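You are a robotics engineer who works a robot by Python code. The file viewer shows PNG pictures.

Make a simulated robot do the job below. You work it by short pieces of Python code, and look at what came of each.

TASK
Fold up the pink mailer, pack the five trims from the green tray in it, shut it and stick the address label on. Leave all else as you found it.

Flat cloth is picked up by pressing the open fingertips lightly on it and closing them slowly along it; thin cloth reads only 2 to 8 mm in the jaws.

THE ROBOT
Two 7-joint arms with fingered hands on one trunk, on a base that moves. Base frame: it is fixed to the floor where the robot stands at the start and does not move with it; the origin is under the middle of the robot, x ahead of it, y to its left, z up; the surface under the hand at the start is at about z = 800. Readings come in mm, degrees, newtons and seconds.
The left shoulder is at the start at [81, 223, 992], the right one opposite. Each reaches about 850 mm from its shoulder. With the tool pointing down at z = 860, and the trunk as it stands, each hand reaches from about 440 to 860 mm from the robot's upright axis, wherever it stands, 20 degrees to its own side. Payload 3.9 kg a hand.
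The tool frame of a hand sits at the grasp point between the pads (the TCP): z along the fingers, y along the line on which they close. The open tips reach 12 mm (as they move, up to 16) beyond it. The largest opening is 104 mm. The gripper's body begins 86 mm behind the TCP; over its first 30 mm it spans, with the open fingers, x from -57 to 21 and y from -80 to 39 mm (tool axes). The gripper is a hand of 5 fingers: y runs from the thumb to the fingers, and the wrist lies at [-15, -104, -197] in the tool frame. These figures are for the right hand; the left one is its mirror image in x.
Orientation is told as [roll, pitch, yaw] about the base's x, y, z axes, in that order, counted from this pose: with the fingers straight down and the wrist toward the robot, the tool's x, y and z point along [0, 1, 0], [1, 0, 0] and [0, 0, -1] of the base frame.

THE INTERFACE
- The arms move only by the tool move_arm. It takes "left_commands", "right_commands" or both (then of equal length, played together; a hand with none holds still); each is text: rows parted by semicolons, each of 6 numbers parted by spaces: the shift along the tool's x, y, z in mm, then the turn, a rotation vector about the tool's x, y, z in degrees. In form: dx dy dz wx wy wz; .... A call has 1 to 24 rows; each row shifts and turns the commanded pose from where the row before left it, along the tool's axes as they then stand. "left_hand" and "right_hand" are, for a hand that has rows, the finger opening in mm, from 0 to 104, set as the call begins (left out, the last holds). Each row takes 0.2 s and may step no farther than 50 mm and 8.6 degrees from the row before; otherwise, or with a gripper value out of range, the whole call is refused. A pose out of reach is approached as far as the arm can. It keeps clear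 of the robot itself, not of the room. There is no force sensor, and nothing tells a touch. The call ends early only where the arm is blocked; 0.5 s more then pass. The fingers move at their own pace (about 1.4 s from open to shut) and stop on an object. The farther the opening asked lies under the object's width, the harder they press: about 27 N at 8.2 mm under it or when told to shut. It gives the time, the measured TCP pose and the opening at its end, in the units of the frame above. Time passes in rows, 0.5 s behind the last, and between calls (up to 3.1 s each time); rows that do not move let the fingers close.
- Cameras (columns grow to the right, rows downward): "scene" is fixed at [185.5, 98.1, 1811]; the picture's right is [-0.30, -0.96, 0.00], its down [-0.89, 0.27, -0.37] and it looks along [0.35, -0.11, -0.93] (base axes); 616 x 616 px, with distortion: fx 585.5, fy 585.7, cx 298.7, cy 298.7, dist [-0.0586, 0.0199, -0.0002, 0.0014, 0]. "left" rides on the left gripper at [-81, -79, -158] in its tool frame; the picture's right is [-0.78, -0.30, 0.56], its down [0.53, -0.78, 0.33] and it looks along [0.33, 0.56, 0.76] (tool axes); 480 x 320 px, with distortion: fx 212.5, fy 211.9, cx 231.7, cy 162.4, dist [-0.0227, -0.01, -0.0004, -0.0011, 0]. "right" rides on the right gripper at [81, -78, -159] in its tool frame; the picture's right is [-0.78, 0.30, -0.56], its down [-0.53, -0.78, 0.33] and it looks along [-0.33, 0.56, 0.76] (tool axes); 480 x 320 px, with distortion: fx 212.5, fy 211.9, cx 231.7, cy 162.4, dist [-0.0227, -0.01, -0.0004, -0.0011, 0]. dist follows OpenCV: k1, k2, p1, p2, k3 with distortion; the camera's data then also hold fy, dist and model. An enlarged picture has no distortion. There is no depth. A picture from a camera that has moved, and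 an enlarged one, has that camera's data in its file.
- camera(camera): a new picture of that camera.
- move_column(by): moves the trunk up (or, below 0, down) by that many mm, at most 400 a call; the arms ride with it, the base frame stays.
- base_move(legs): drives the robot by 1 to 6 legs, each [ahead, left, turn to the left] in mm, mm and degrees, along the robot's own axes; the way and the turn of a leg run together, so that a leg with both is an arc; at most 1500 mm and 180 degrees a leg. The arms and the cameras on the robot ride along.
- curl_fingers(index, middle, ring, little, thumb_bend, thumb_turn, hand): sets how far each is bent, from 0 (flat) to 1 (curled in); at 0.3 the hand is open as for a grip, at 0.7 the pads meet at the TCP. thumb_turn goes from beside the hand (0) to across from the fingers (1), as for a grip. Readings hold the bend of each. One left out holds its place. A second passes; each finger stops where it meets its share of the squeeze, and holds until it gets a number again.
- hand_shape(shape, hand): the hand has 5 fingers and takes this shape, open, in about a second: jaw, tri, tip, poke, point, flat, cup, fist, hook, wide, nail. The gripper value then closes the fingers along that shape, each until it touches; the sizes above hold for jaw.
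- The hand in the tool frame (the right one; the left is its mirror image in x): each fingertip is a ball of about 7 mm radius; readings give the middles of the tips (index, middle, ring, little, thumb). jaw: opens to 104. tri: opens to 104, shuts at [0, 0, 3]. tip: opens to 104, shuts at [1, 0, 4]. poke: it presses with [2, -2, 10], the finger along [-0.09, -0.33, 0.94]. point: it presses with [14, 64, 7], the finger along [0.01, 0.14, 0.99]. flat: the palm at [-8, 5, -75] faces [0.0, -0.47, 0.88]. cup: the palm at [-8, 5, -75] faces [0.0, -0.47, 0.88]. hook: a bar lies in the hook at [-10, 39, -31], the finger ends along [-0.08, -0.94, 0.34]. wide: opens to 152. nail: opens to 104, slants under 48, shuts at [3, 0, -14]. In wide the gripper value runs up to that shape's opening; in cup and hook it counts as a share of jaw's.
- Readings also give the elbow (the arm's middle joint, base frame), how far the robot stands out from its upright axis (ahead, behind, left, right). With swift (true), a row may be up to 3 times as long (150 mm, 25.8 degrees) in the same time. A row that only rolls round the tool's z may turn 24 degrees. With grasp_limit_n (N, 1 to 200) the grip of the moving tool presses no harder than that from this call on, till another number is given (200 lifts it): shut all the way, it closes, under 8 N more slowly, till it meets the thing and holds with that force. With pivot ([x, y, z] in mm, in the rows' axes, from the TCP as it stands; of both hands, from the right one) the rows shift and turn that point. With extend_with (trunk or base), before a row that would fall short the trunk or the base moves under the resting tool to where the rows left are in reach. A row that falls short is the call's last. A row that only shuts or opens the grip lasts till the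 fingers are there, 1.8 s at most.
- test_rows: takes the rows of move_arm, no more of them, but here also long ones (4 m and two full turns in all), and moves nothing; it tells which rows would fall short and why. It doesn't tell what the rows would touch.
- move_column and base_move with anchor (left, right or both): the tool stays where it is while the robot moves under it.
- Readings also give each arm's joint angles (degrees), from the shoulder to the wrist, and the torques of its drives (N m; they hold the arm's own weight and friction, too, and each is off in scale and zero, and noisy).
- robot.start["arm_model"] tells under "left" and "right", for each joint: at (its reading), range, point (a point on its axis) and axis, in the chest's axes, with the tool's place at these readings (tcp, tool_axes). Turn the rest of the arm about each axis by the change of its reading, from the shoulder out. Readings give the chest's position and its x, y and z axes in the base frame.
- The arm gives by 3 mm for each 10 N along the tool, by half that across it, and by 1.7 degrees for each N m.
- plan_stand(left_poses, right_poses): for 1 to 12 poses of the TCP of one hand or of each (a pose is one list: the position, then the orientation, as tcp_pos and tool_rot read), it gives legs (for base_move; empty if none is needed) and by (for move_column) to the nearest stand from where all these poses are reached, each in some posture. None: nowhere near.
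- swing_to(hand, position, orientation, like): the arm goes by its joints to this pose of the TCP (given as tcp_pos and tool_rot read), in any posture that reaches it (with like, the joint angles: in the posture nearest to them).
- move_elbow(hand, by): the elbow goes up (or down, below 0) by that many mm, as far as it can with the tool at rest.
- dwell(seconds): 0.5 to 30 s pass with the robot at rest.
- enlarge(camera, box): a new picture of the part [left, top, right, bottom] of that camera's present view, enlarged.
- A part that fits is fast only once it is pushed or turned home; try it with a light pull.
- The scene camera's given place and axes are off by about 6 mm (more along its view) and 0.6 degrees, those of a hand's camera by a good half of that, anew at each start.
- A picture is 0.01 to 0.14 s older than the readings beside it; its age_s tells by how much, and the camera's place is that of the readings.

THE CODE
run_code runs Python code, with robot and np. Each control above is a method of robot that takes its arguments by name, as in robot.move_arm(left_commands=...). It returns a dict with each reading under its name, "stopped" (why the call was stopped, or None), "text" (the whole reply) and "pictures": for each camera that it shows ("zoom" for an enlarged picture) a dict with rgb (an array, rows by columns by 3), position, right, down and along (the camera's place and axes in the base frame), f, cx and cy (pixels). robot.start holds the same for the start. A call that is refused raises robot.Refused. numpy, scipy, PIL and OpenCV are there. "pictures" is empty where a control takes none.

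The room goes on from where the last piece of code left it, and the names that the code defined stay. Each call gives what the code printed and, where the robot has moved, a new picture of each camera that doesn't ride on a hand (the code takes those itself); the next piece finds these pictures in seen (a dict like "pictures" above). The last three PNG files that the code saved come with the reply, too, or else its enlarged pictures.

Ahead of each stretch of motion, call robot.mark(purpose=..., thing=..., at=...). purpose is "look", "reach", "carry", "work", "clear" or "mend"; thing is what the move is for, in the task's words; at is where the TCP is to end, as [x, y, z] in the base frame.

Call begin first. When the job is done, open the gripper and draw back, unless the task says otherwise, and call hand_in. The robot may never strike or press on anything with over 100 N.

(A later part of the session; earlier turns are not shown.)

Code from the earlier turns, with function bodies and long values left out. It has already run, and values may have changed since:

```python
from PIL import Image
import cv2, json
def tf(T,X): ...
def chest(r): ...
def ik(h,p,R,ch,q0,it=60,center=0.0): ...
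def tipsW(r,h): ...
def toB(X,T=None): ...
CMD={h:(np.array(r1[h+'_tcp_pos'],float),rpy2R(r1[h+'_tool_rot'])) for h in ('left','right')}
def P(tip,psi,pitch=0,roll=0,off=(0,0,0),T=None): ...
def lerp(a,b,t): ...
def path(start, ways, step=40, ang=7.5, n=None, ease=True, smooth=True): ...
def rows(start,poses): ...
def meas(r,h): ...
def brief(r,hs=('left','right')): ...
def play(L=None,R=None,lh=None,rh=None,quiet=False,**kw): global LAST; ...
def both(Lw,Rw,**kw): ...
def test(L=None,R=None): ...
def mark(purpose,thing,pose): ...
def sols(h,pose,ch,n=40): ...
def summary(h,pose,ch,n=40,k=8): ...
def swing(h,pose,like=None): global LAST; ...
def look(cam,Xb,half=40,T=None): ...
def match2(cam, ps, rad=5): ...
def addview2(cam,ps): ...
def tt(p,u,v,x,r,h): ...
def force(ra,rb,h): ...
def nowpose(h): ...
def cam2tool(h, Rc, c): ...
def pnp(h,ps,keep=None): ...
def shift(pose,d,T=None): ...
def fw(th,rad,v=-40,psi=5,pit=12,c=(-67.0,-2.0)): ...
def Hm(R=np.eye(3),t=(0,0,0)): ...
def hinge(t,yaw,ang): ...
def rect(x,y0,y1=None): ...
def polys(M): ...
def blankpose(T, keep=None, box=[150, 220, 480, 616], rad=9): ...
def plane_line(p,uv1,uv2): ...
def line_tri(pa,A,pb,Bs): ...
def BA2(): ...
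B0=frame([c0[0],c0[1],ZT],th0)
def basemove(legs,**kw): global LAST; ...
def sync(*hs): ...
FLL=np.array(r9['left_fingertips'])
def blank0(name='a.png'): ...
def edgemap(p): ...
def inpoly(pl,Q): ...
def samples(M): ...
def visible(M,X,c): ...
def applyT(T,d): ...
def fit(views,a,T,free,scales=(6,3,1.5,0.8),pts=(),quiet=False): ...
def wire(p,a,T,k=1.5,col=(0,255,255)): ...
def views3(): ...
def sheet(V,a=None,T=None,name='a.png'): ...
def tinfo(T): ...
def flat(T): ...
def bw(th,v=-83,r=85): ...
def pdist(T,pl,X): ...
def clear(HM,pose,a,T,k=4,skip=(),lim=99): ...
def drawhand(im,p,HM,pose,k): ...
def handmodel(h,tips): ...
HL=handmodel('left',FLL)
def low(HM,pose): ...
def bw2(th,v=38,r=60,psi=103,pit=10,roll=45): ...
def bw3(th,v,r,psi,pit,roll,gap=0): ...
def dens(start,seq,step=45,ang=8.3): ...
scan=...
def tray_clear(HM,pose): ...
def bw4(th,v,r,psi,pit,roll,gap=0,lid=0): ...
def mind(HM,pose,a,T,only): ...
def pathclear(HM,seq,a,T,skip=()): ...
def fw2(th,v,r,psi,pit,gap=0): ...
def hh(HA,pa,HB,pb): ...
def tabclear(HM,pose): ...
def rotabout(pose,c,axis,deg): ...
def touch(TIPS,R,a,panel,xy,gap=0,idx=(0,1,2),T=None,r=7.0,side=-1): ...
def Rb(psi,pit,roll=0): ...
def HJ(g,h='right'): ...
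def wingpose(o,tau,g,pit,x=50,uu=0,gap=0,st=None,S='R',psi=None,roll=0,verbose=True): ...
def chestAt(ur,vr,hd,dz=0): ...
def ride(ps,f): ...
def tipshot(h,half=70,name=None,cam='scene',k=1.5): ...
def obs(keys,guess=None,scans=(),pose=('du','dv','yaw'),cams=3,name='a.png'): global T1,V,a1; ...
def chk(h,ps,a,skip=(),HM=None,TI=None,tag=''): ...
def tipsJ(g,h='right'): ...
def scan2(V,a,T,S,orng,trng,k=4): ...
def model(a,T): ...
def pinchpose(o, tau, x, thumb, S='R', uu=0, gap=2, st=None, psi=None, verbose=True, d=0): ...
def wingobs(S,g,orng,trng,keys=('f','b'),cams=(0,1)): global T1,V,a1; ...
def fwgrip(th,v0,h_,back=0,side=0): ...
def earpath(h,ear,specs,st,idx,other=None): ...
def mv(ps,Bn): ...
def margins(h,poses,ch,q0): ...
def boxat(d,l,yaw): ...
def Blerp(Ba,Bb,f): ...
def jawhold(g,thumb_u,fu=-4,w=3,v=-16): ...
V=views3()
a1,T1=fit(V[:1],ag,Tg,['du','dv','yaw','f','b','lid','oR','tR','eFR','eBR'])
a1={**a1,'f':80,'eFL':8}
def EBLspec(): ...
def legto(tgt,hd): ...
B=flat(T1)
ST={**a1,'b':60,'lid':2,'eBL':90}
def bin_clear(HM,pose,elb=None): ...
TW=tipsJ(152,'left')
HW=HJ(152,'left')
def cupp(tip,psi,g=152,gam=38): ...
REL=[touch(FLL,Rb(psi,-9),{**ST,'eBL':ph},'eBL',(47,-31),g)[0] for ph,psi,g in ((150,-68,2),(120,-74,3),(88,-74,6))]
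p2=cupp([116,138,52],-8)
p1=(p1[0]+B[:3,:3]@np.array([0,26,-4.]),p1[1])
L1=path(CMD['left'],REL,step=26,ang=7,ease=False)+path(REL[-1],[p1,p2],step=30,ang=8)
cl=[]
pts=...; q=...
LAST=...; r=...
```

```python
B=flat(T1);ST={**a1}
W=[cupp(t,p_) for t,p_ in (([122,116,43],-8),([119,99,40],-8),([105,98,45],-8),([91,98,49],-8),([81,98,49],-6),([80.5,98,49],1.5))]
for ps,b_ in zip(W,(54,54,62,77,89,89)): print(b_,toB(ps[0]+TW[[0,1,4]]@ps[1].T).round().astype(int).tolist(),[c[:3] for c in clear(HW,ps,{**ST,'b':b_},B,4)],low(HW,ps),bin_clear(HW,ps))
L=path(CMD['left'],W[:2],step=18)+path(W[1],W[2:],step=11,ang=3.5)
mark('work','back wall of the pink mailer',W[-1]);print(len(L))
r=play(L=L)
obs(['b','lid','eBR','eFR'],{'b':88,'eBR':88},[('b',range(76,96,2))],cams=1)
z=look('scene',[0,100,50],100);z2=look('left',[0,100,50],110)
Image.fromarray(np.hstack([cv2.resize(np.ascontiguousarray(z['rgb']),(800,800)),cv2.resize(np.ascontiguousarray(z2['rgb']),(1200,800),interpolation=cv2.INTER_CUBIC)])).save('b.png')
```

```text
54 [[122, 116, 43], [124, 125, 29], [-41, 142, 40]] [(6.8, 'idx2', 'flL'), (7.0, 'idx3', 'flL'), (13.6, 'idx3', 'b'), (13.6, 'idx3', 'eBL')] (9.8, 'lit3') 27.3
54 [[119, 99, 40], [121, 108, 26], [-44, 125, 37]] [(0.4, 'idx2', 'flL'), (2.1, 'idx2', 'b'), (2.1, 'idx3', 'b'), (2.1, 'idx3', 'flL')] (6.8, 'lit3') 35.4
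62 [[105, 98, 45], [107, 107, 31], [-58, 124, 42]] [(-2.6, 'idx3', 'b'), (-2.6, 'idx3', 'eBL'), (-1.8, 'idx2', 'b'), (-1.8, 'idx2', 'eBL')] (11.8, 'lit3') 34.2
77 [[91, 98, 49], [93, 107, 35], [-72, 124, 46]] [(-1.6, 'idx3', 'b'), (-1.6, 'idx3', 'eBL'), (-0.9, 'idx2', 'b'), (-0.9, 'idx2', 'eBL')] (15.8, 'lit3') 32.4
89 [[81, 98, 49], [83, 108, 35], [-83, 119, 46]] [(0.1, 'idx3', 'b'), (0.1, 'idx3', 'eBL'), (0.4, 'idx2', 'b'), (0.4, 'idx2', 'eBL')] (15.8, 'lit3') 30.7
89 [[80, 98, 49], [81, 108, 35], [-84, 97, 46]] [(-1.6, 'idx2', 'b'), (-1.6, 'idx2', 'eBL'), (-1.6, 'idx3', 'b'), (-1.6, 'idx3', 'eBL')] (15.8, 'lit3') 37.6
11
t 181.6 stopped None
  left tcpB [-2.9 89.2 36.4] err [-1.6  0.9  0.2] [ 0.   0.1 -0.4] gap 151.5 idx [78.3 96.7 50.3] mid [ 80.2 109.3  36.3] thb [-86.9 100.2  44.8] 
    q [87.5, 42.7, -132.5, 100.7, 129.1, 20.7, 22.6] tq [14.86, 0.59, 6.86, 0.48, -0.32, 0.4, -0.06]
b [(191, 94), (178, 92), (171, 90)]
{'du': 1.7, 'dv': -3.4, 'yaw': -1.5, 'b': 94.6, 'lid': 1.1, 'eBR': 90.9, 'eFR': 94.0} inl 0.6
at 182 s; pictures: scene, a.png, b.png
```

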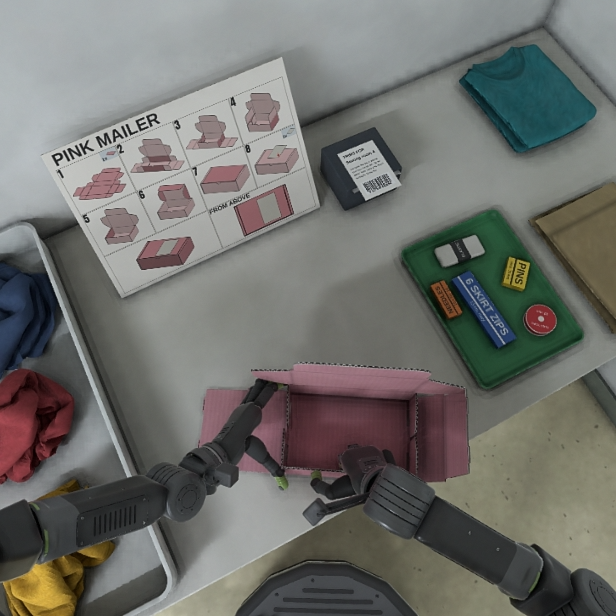

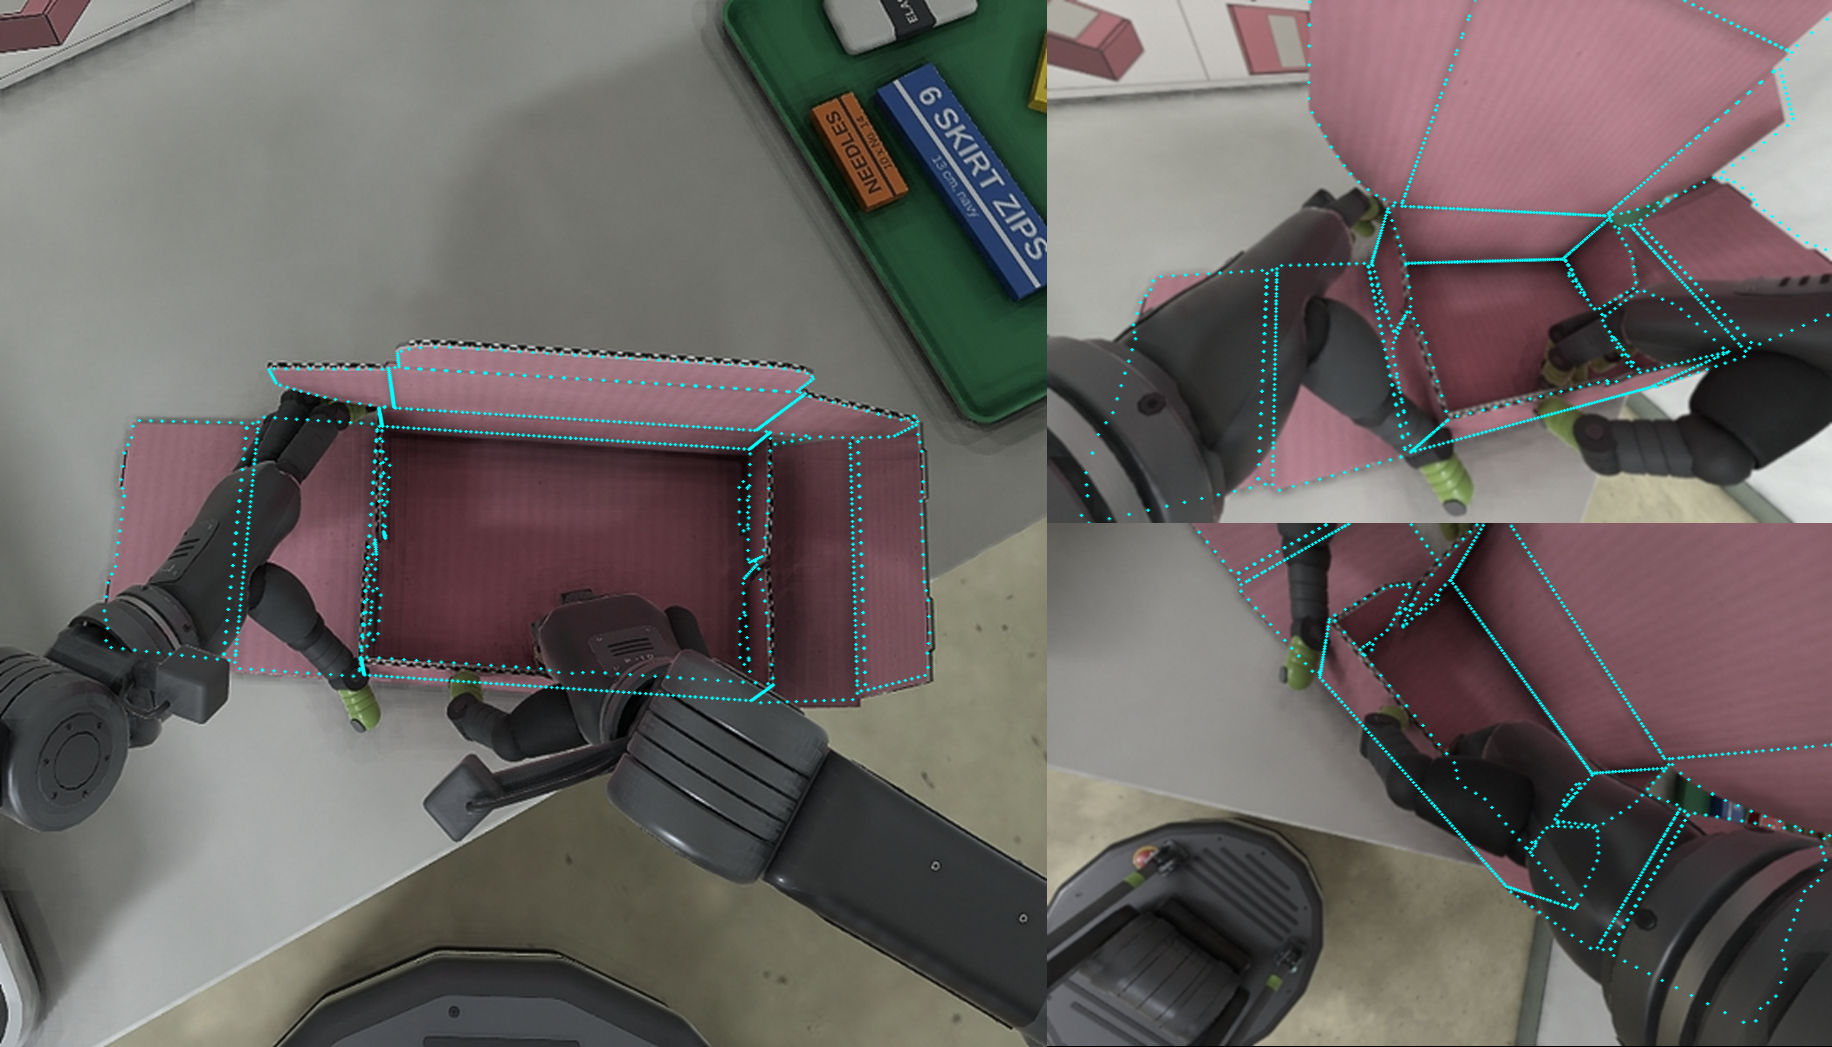

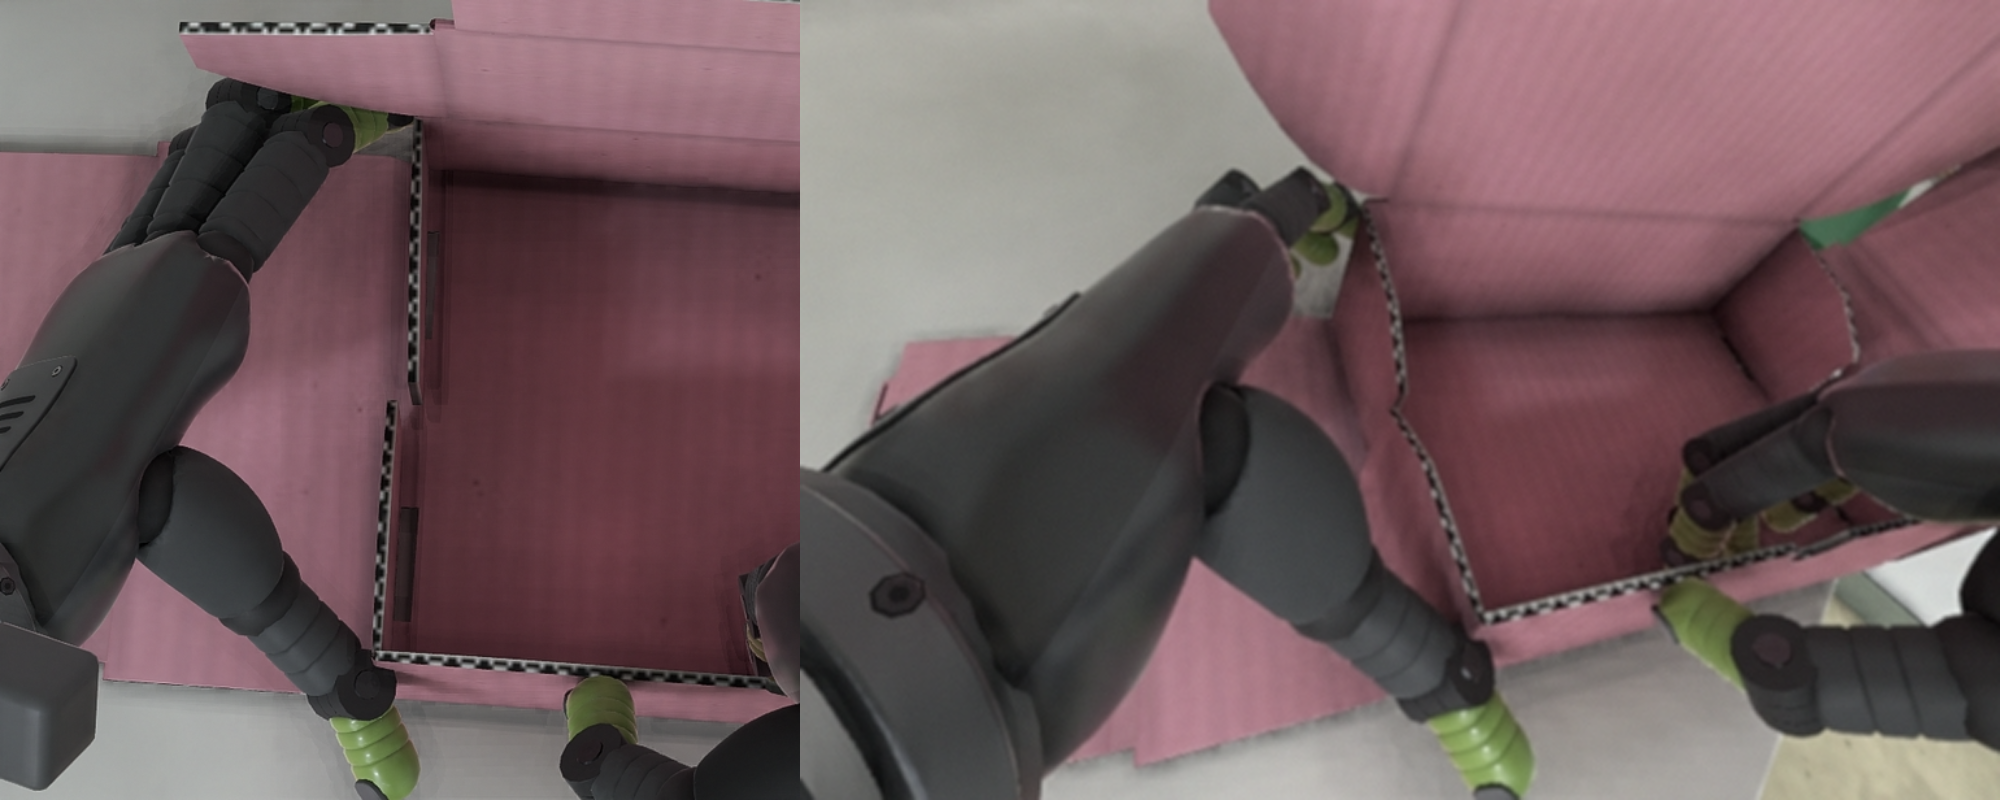

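```python
B=flat(T1);ST={**a1,'f':92,'b':68,'lid':2,'eBL':95,'eFL':92,'eBR':80,'eFR':90}
HRm=handmodel('right',LAST['right_fingertips']);pr=meas(LAST,'right')
def vpose(b_,dw=0,v=87,pit=10,psi=-90):
    # ring finger across the back left ear at x=43.5 on its chamfer
    Tp=model({**ST,'b':b_},B)['eBL'][0];c=toB(tf(Tp,[43.5,-61,0]));n=toB(B[:3,3]+Tp[:3,:3]@np.array([0.45,-0.89,0]))
    ctr=c+7.3*n;ps=P([ctr[0],v,ctr[2]-(c[1]-v)*np.tan(np.radians(28-pit))+dw],psi,pit,0,off=FLL[2]);return ps
for b_ in (68,76,84,91):
    ps=vpose(b_);q,e,m,pts=ik('left',*ps,chest(LAST),[70,40,-85,91,79,-53,-13])
    print(b_,toB(ps[0]+FLL@ps[1].T).round().astype(int).tolist(),[c[:3] for c in clear(HL,ps,{**ST,'b':b_},B,6)],q.round(),round(m),'bin',bin_clear(HL,ps,pts[3]),'hh',hh(HL,ps,HRm,pr))
pre=vpose(68,dw=22,v=96)
out=[cupp(t,p_) for t,p_ in (([85,100,49],-4),([92,104,48],-6),([101,114,48],-8),([100,140,56],-10))]
p1=lerp(out[-1],pre,0.5);p1=(p1[0]+B[:3,:3]@np.array([0,16,6.]),p1[1])
L=path(CMD['left'],out[:3],step=10,ang=4,ease=False)+path(out[2],[out[3],p1,pre],step=30,ang=8)
print(len(L),[c[:2] for c in pathclear(HW,L,ST,B)],[low(HW,p_)[0] for p_ in L],[bin_clear(HW,p_) for p_ in L]);test(L=L)
```

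```text
68 [[8, 90, 73], [29, 78, 74], [51, 87, 76], [73, 112, 82], [-23, 130, 93]] [(-0.8, 'ring3', 'eBL'), (0.7, 'ring2', 'eBL'), (0.8, 'mid2', 'eBL'), (0.8, 'mid3', 'eBL'), (8.1, 'lit3', 'eBL'), (13.2, 'idx3', 'eBL')] [ 63.  39. -73.  66. 118. -67. -81.] 46 bin 86.5 hh (80.5, 'idx3', 'th3')
76 [[-3, 90, 70], [18, 78, 71], [40, 87, 73], [62, 112, 79], [-34, 130, 89]] [(-0.7, 'ring3', 'eBL'), (0.9, 'ring2', 'eBL'), (3.8, 'mid2', 'eBL'), (3.8, 'mid3', 'eBL'), (5.7, 'lit3', 'eBL'), (13.7, 'idx3', 'eFL')] [ 62.  41. -73.  69. 118. -65. -80.] 46 bin 81.2 hh (70.4, 'idx3', 'th3')
84 [[-13, 90, 65], [8, 78, 66], [30, 87, 68], [51, 112, 74], [-44, 130, 84]] [(-0.5, 'ring3', 'eBL'), (1.0, 'ring2', 'eBL'), (3.6, 'lit3', 'eBL'), (5.1, 'idx3', 'eFL'), (6.7, 'mid2', 'eBL'), (6.7, 'mid3', 'eBL')] [ 61.  42. -73.  72. 117. -64. -80.] 47 bin 74.8 hh (61.2, 'idx3', 'th3')
91 [[-22, 90, 60], [-1, 78, 61], [21, 87, 63], [43, 112, 69], [-53, 130, 79]] [(-3.3, 'idx3', 'eFL'), (-1.1, 'idx2', 'eFL'), (-0.4, 'ring3', 'eBL'), (1.1, 'ring2', 'eBL'), (2.1, 'lit3', 'eBL'), (9.2, 'mid2', 'eBL')] [ 60.  43. -74.  74. 117. -63. -80.] 47 bin 68.3 hh (54.2, 'idx3', 'th3')
19 [(-6.0, 'idx3'), (-7.5, 'idx3'), (-5.0, 'idx3'), (0.9, 'idx3'), (7.5, 'idx3'), (14.9, 'idx2'), (14.8, 'idx3'), (8.2, 'idx3'), (4.8, 'idx3'), (6.6, 'mid2'), (4.5, 'mid2'), (8.0, 'ring3'), (4.9, 'ring3'), (5.2, 'lit3'), (6.0, 'lit3'), (13.8, 'mid3'), (12.7, 'mid3'), (11.5, 'mid3'), (11.0, 'mid3')] [15.8, 15.7, 15.0, 14.8, 14.8, 19.3, 29.5, 39.6, 41.6, 41.2, 41.4, 42.3, 42.8, 43.3, 44.5, 46.4, 49.0, 52.3, 53.8] [36.5, 35.7, 33.9, 31.7, 29.6, 25.5, 26.9, 31.8, 37.8, 44.7, 52.4, 60.6, 69.0, 77.8, 87.1, 92.6, 94.8, 97.5, 98.7]
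every row is in reach
left fingertips at the last pose, as now bent (base frame): [[365.0, 73.0, 890.0], [381.0, 66.0, 891.0], [397.0, 59.0, 894.0], [417.0, 63.0, 913.0], [430.0, 223.0, 863.0]]
at 182 s; pictures: scene
```

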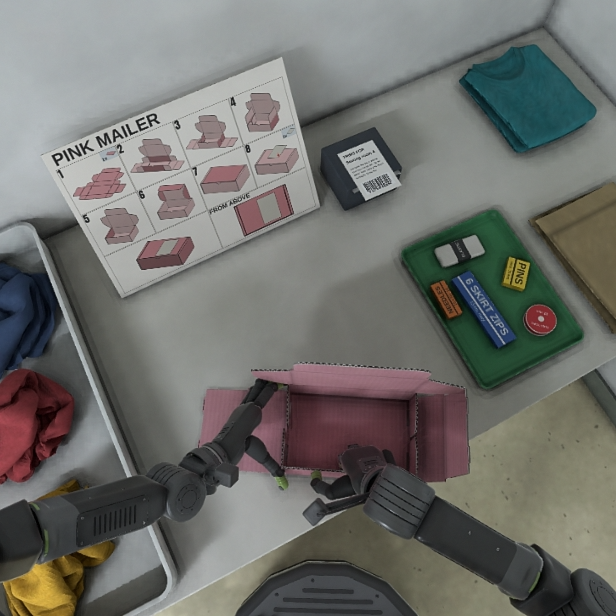

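```python
p1=lerp(out[-1],pre,0.5);p1=(p1[0]+B[:3,:3]@np.array([-10,26,2.]),p1[1])
L=path(CMD['left'],out[:3],step=10,ang=4,ease=False)+path(out[2],[out[3],p1,pre],step=30,ang=8)
print([c[0] for c in pathclear(HW,L,{**ST,'b':72},B)])
mark('reach','left ears of the pink mailer',pre)
r=play(L=L);print(toB(r['left_elbow'],B0))
if not r['stopped']:
    r=robot.hand_shape(shape='flat',hand='left');LAST=r;print(r['left_fingertips'])
obs(['b','eBL','lid','eBR'],{'eBL':93},[('b',range(56,84,2)),('eBL',range(76,110,3))],cams=1)
```

```text
[-6.3, -7.6, -3.1, 4.0, 10.3, 16.2, 16.9, 11.6, 8.6, 10.6, 12.1, 15.1, 14.6, 11.9, 6.9, 10.1, 14.1, 13.0, 12.6]
t 186.1 stopped None
  left tcpB [ 17.8 189.   60.9] err [-0.9  1.2 -0.1] [ 0.2 -0.2 -0.2] gap 152.1 idx [ 11.3 110.6  88.8] mid [ 28.8 109.1  89.5] thb [ 18.1 274.3  61. ] 
    q [59.2, 39.5, -59.9, 69.1, 109.4, -73.8, -76.6] tq [17.1, 3.58, 6.8, 1.39, 1.05, 0.01, -0.08]
[-62.6 462.  259.1]
[[-12.4, 96.4, -24.3], [11.3, 105.4, -18.9], [32.5, 95.6, -21.5], [53.7, 75.0, -37.4], [-54.3, 48.1, -45.8]]
b [(187, 74), (121, 72), (120, 76)]
eBL [(194, 100), (191, 103), (191, 97)]
{'du': -1.7, 'dv': -1.7, 'yaw': -1.4, 'b': 72.9, 'eBL': 97.8, 'lid': 3.4, 'eBR': 80.0} inl 0.7
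at 187 s; pictures: scene, a.png
```

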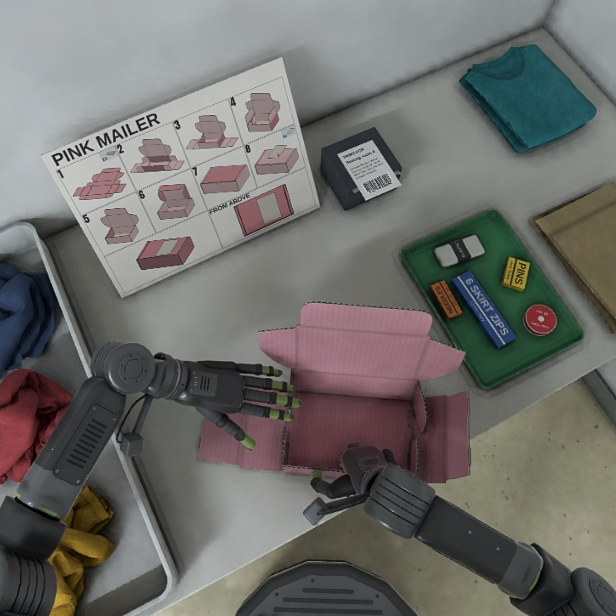

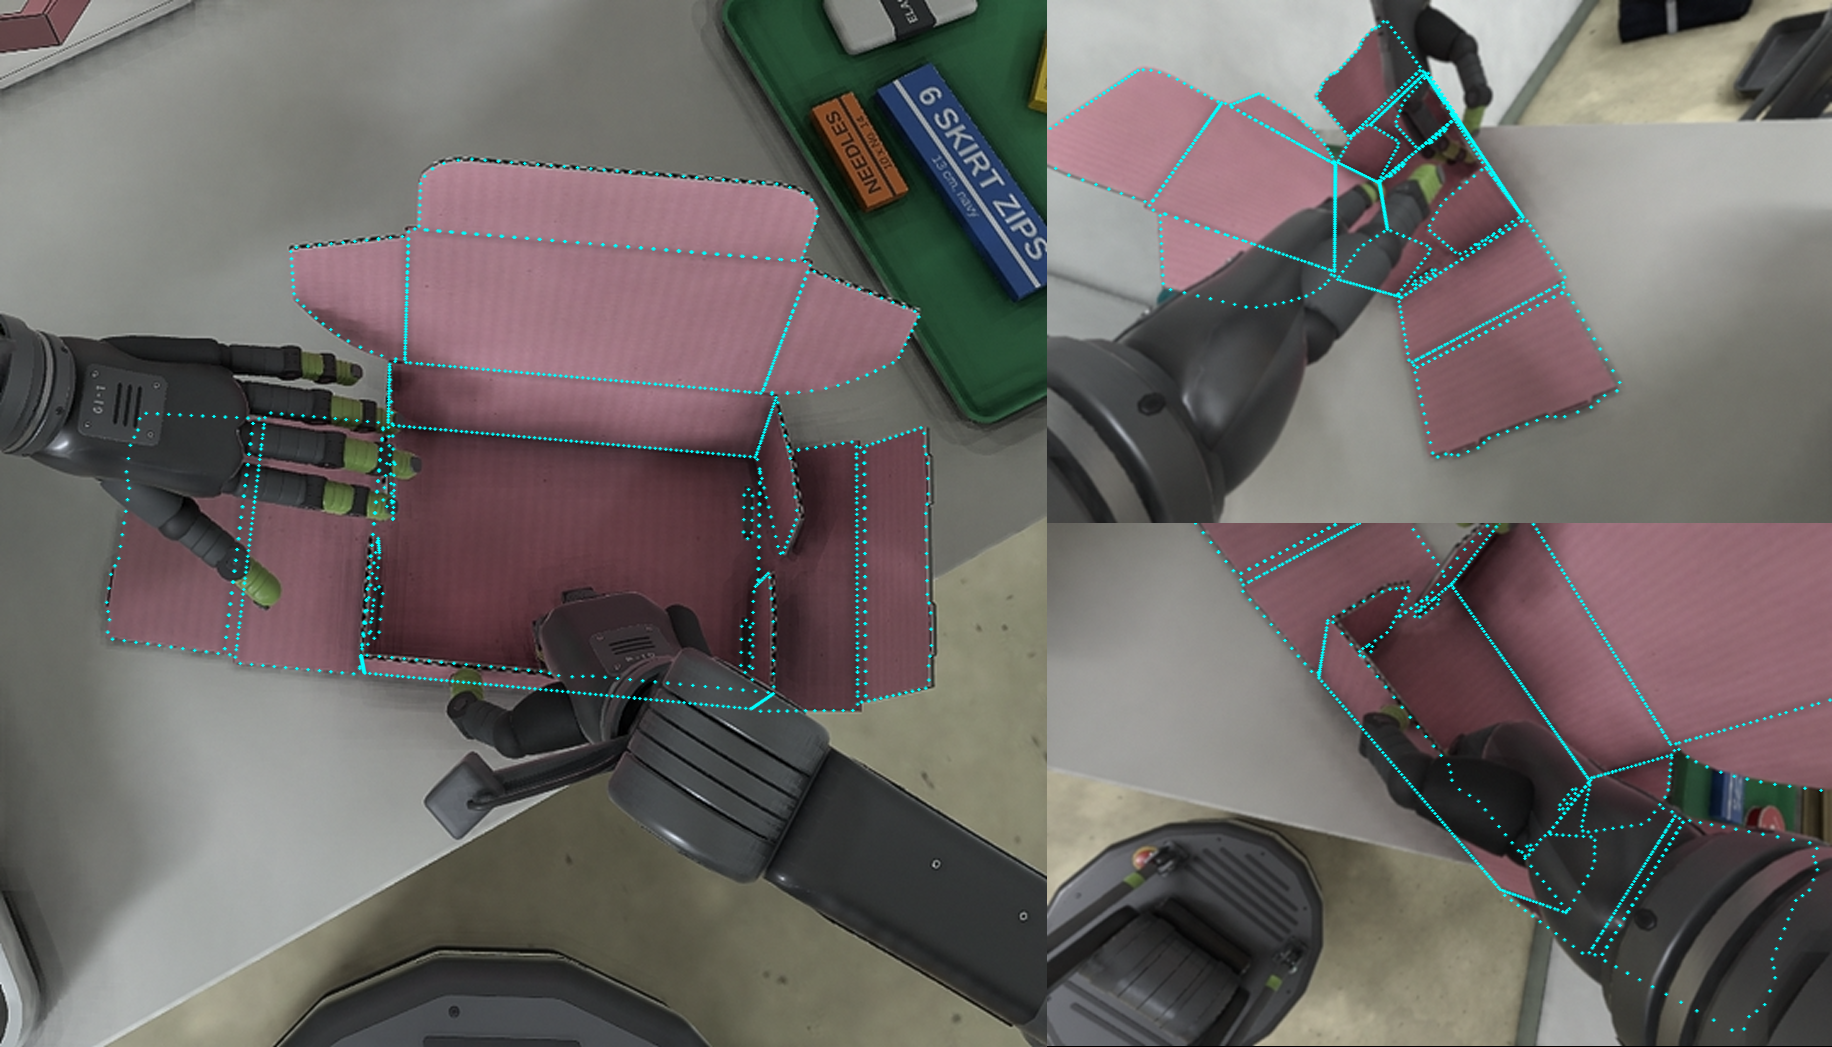

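```python
B=flat(T1);ST={**a1}
FLL[0]=[-12.3,97.0,-24.5];HL=handmodel('left',FLL)
W=[vpose(73,5,v=84),vpose(73,-1,v=84),vpose(79,-2,v=84),vpose(85,-2.5,v=84),vpose(91,-3,v=84),vpose(92,-5.5,v=84)]
L=path(CMD['left'],W[:2],step=12,ease=False)+W[2:]
mark('work','left ears of the pink mailer',W[-1]);r0=LAST
r=play(L=L);print(r['left_fingertips'])
obs(['b','f','eBL','lid','eBR'],{'b':90,'eBR':90},[('b',range(72,98,2))],cams=1)
z=look('scene',[0,100,50],90);z2=look('right',[0,100,50],110)
Image.fromarray(np.hstack([cv2.resize(np.ascontiguousarray(z['rgb']),(800,800)),cv2.resize(np.ascontiguousarray(z2['rgb']),(1200,800),interpolation=cv2.INTER_CUBIC)])).save('b.png')
```

```text
t 188.9 stopped None
  left tcpB [-13.2 175.3  17.9] err [-1.1 -0.5  1.8] [-0.5 -0.2 -0.1] gap 0.1 idx [-26.   84.9  59.1] mid [-3.  74.  56.3] thb [-53.6 127.6  73.9] 
    q [53.0, 40.1, -59.7, 73.3, 107.9, -69.2, -78.2] tq [13.15, 4.59, 5.59, 1.1, 0.37, 0.02, 0.04]
[[-12.4, 96.4, -24.3], [10.5, 106.5, -19.4], [32.0, 98.7, -24.9], [54.1, 75.8, -36.7], [-40.0, 57.1, -46.7]]
b [(332, 94), (328, 78), (310, 80)]
{'du': 14.1, 'dv': 2.0, 'yaw': 4.1, 'b': 113.0, 'f': 84.6, 'eBL': 121.9, 'lid': -16.9, 'eBR': 86.2} inl 0.45
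at 189 s; pictures: scene, a.png, b.png
```

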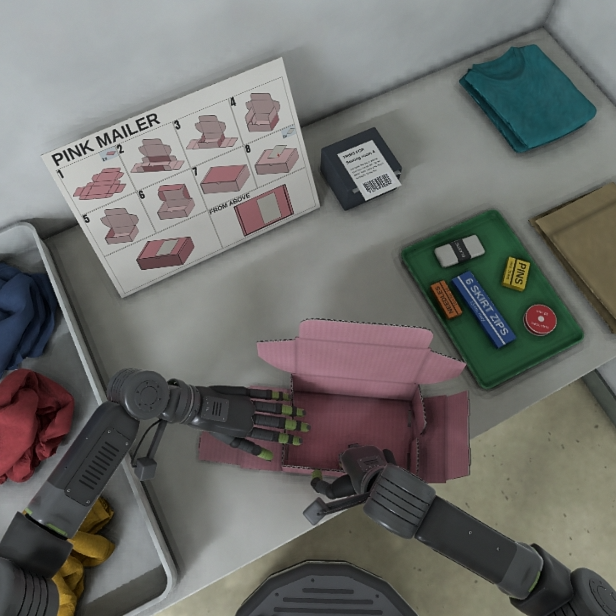

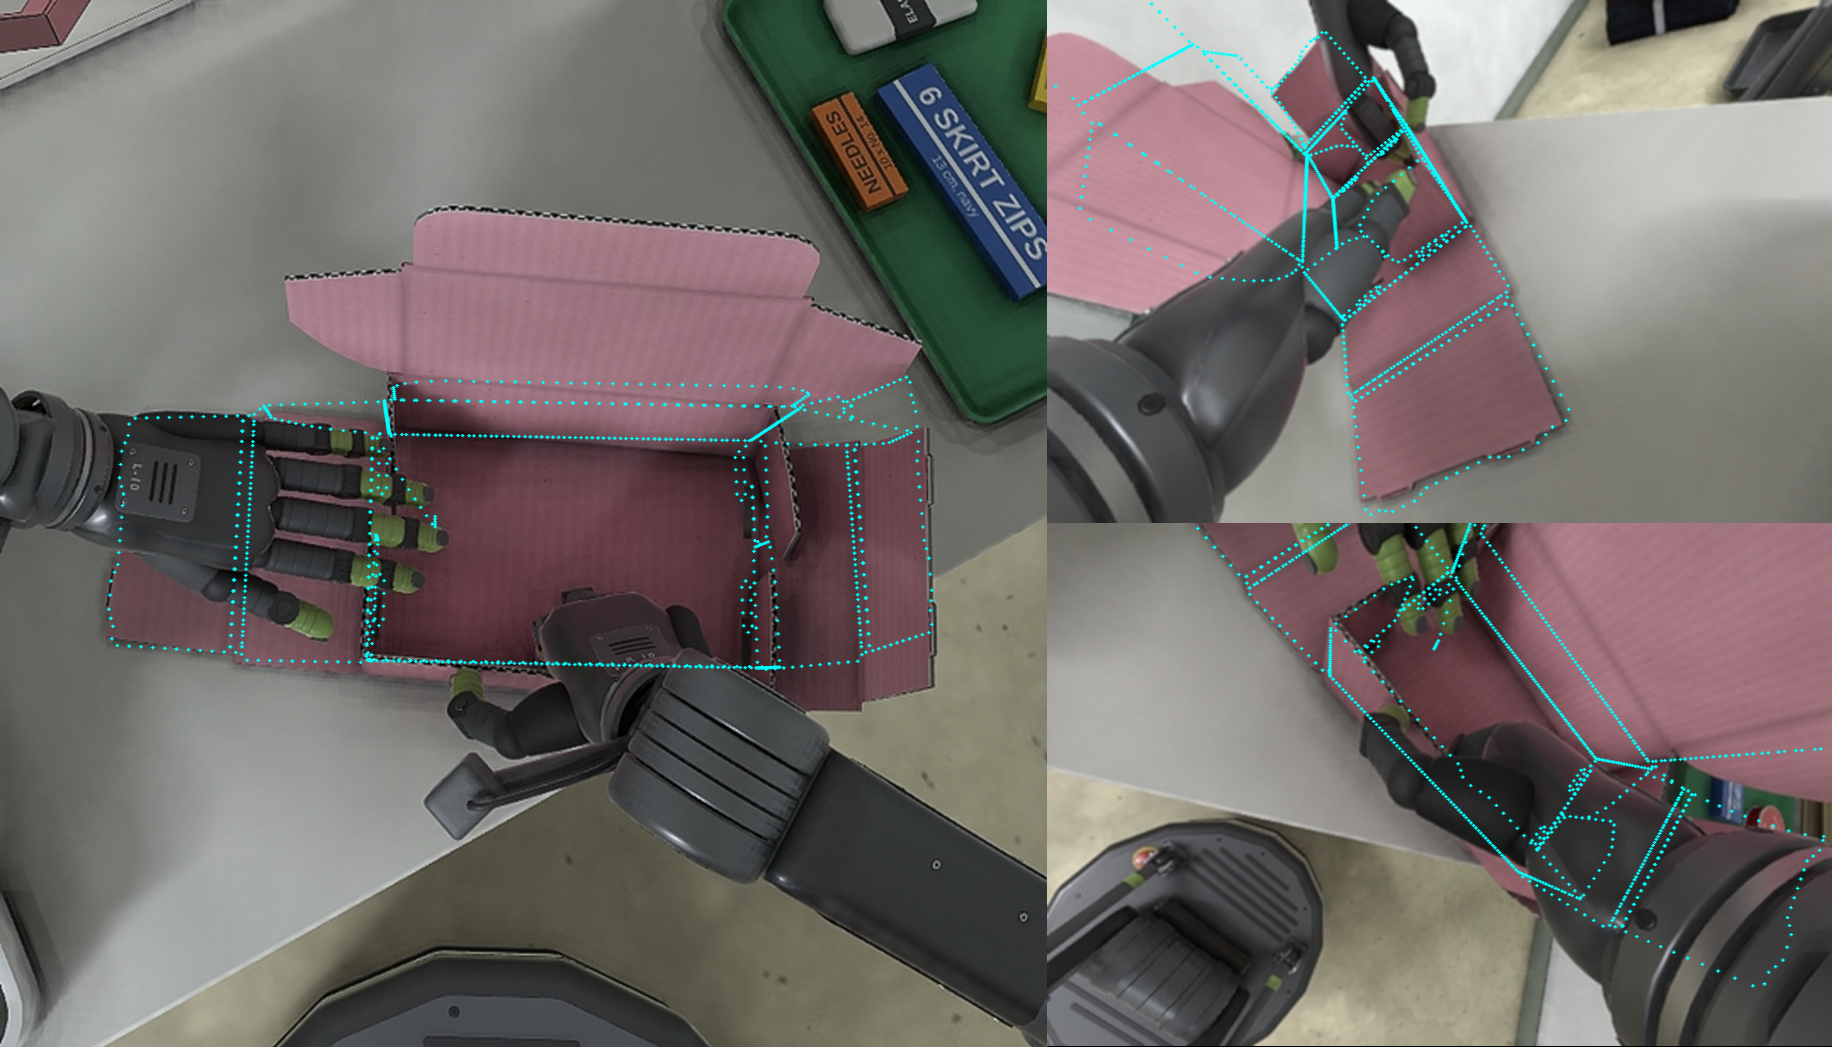

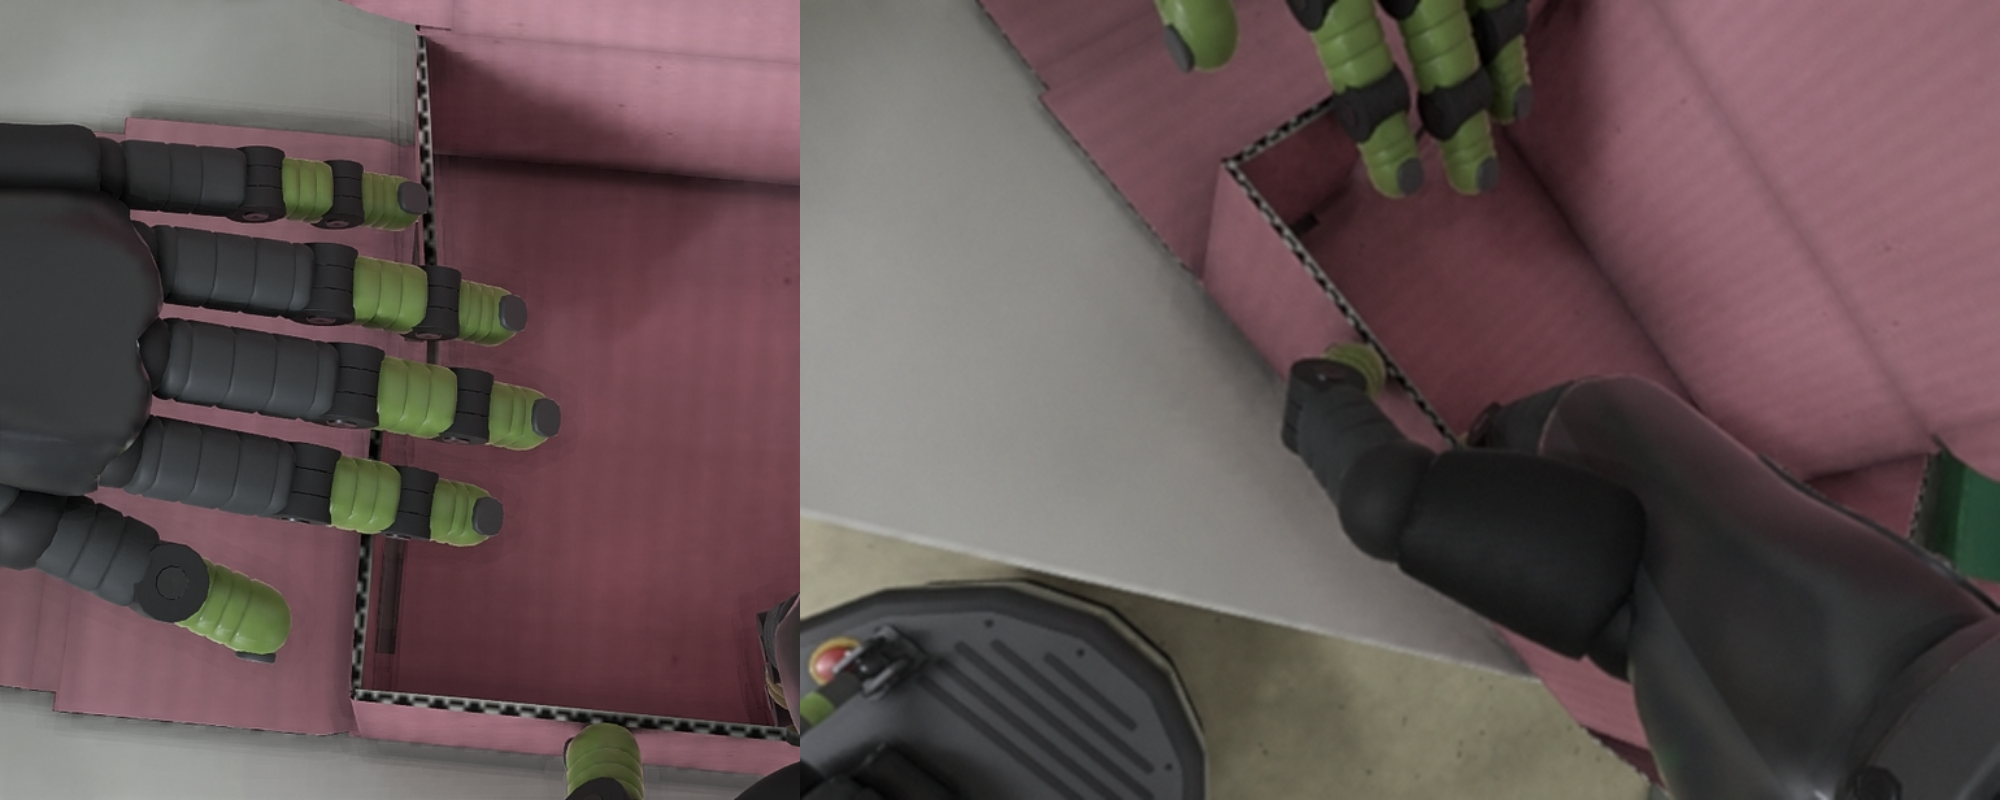

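```python
T0=B@Hm(t=(0,0,2.2))
a1,T1=fit(V[:1],{**ST,'b':78},T0,['du','dv','yaw','b','lid','eBL','eBR']);sheet(V,a1,T1)
HLm=handmodel('left',LAST['left_fingertips']);pl=meas(LAST,'left');print(toB(tipsW(LAST,'left')));print(clear(HLm,pl,a1,flat(T1),8))
z=look('left',[10,100,60],60);z2=look('right',[10,100,60],60)
Image.fromarray(np.hstack([wire(q_,a1,T1,2) for q_ in (z,z2)])).save('b.png')
```

```text
{'du': -0.0, 'dv': -0.0, 'yaw': 0.0, 'b': 78.7, 'lid': 3.4, 'eBL': 102.7, 'eBR': 80.6} inl 0.69
[[-26.   84.9  59.1]
 [ -3.   74.   56.3]
 [ 18.4  82.7  60.4]
 [ 40.5 107.3  68.1]
 [-53.6 127.6  73.9]]
[(-5.2, 'ring3', 'eBL', 'in', (64, -50)), (-4.8, 'idx2', 'eFL', 'in', (41, 65)), (-4.8, 'idx3', 'eFL', 'in', (41, 65)), (1.4, 'ring2', 'eBL', 'out', (63, -53)), (3.6, 'lit3', 'eBL', 'out', (39, -60)), (5.1, 'mid2', 'eFL', 'in', (63, 65)), (7.1, 'mid3', 'eFL', 'in', (63, 63)), (12.2, 'mid2', 'eBL', 'out', (83, -46))]
at 189 s; pictures: a.png, b.png
```

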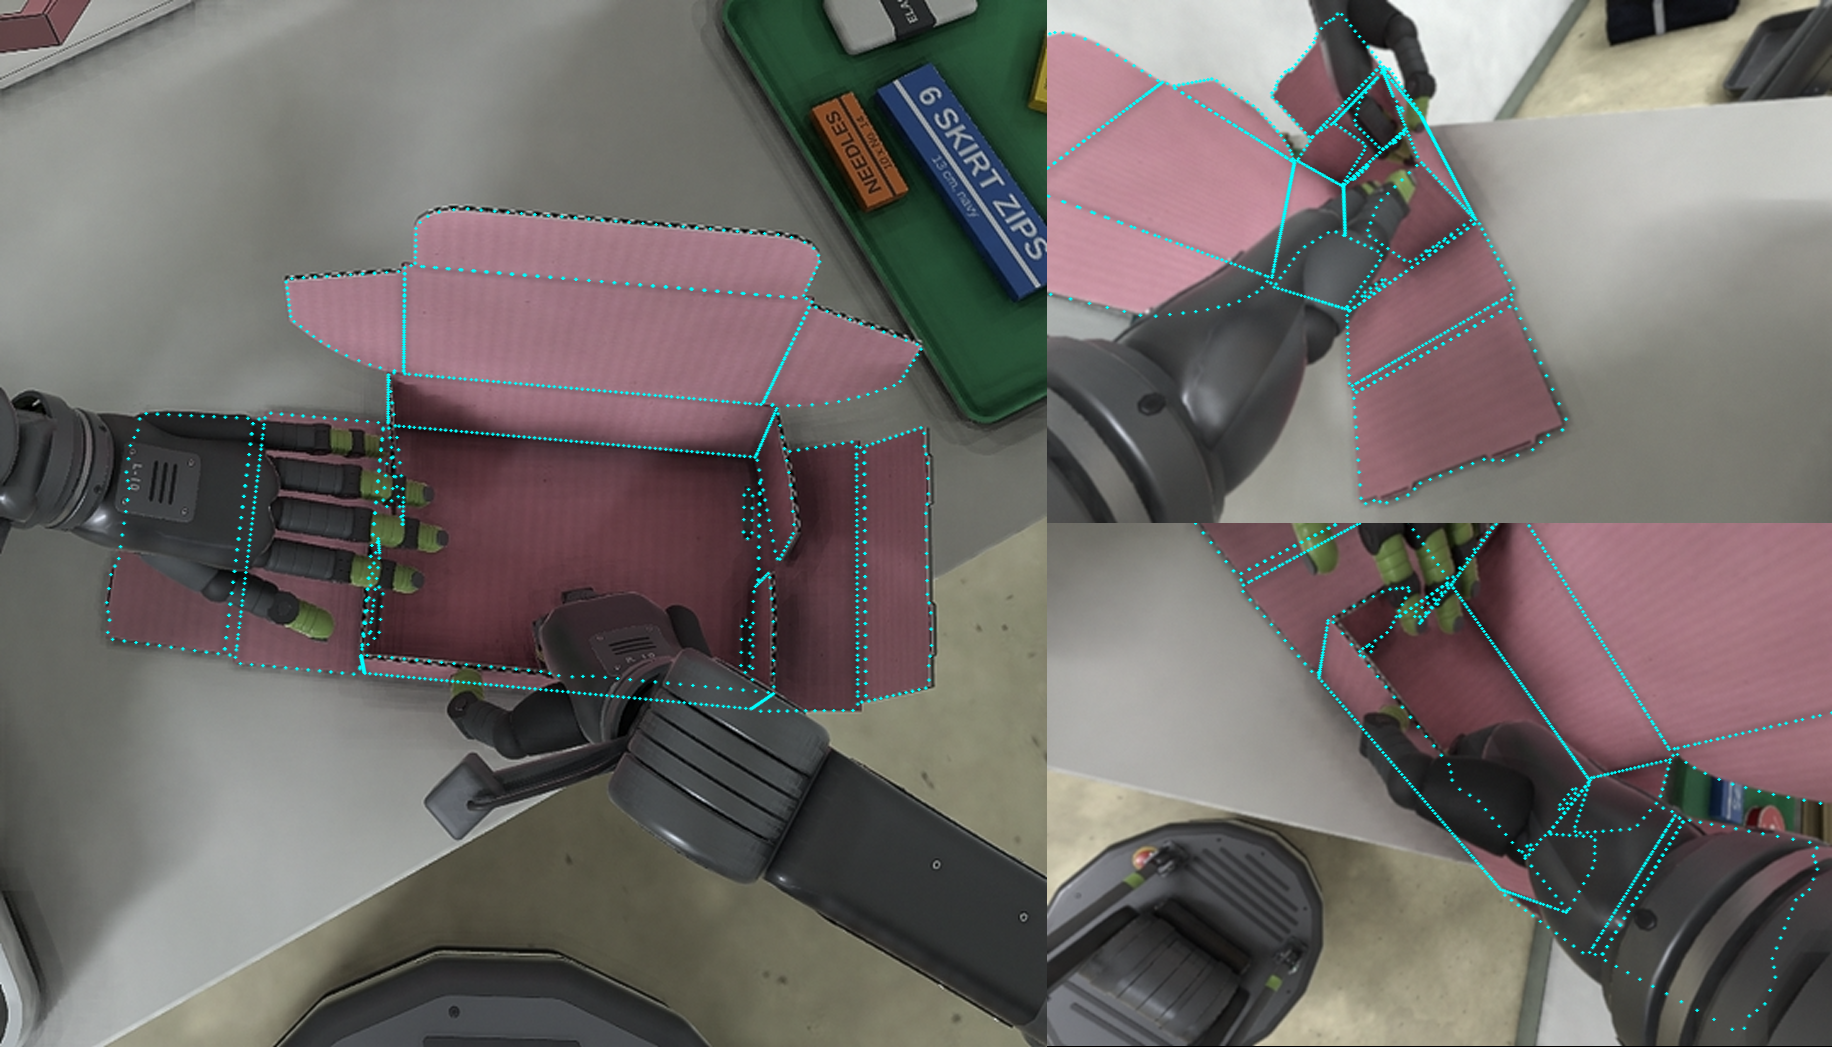

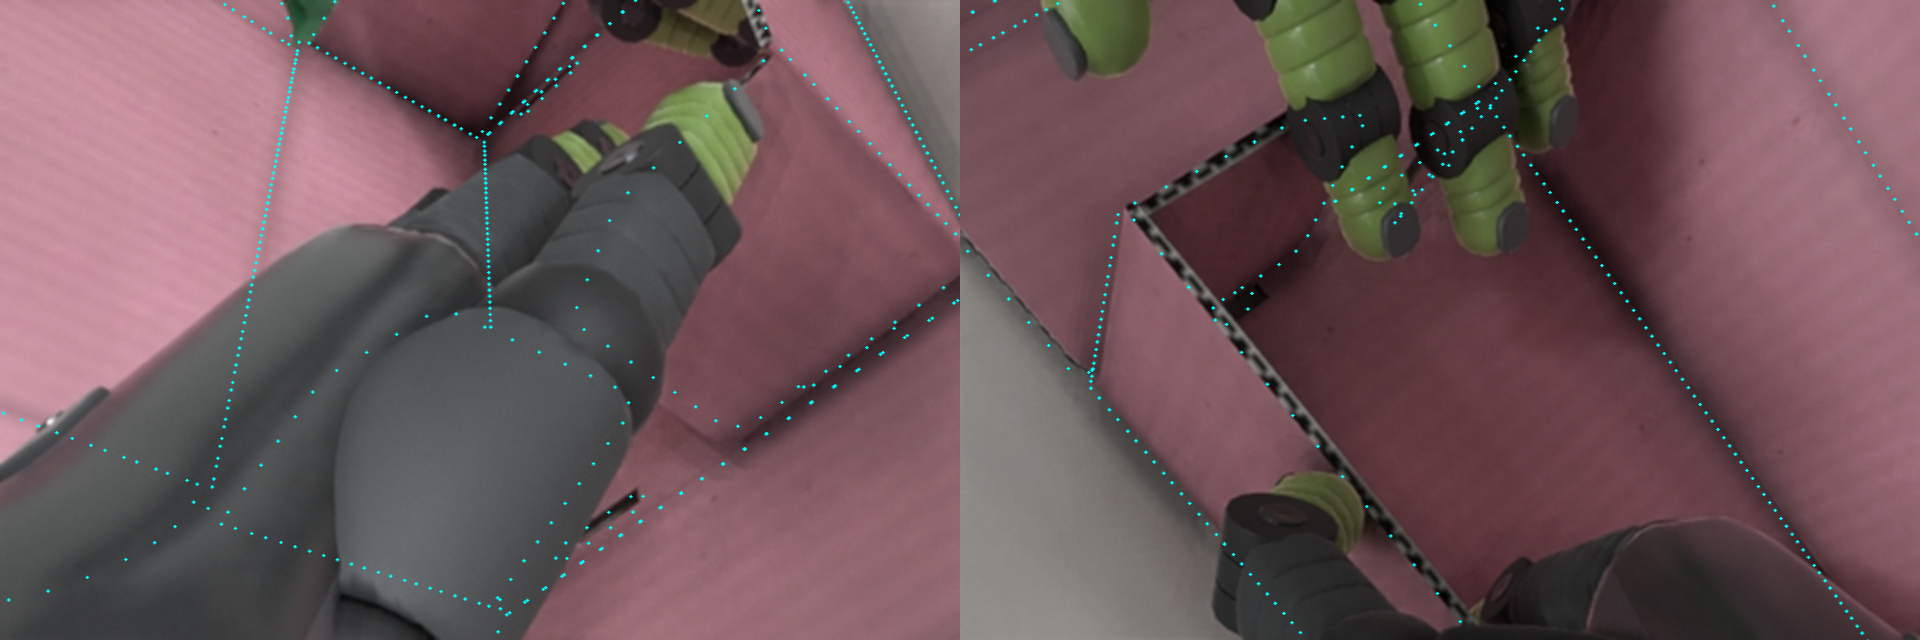

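```python
ST={**a1}
c=tf(B,[-26,103,65]);ax=B[:3,:3]@np.array([0,1.,0])
W=[shift(rotabout(CMD['left'],c,ax,d),t) for d,t in ((4,[-2,0.5,-0.5]),(8,[-3.5,1,-1]),(12,[-5,2,-1.5]),(15,[-5.5,2.5,-2]))]
print(toB(W[-1][0]+FLL@W[-1][1].T).round(1),clear(HL,W[-1],{**ST,'b':91},B,7));test(L=W)
mark('work','left ears of the pink mailer',W[-1]);r0=LAST
r=play(L=W);print(toB(tipsW(r,'left')),force(r0,r,'left'))
V=views3();sc=scan(V[:1],ST,T0,'b',range(72,98,2),5);print(sc)
a1,T1=fit(V[:1],{**ST,'b':88},T0,['b','lid','eBR']);sheet(V,a1,T1)
```

```text
[[-32.   87.   54.9]
 [-11.   77.2  46.3]
 [ 11.   86.5  42.6]
 [ 33.5 111.2  42.6]
 [-56.1 130.   77.4]] [(-7.6, 'ring3', 'eBL', 'in', (58, -44)), (-6.8, 'idx2', 'eFL', 'out', (37, 61)), (-6.8, 'idx3', 'eFL', 'out', (37, 61)), (-6.7, 'mid2', 'eFL', 'in', (57, 55)), (-0.5, 'mid3', 'eFL', 'in', (57, 53)), (2.7, 'ring2', 'eBL', 'out', (56, -48)), (6.0, 'lit3', 'eBL', 'out', (32, -42))]
every row is in reach
left fingertips at the last pose, as now bent (base frame): [[317.0, 67.0, 855.0], [333.0, 49.0, 846.0], [356.0, 49.0, 844.0], [387.0, 62.0, 847.0], [312.0, 115.0, 878.0]]
t 190.4 stopped None
  left tcpB [-31.  176.7  19.8] err [-0.3 -1.6  7.7] [-2.5 -1.4 -0.9] gap 0.1 idx [-35.7  87.4  65. ] mid [-14.2  76.   57.2] thb [-58.5 131.   84.6] 
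    q [55.3, 35.7, -60.8, 63.5, 112.2, -80.6, -75.3] tq [12.25, 5.83, 3.37, -1.97, -1.35, 0.54, 0.54]
[[-35.7  87.4  65. ]
 [-14.2  76.   57.2]
 [  7.9  85.7  54. ]
 [ 29.2 106.3  63.6]
 [-58.5 131.   84.6]] [-2.8 -3.5  6.7]
[(379, 92), (260, 90), (255, 94), (253, 96), (225, 88)]
{'b': 92.3, 'lid': 3.4, 'eBR': 87.2} inl 0.63
at 190 s; pictures: scene, a.png
```

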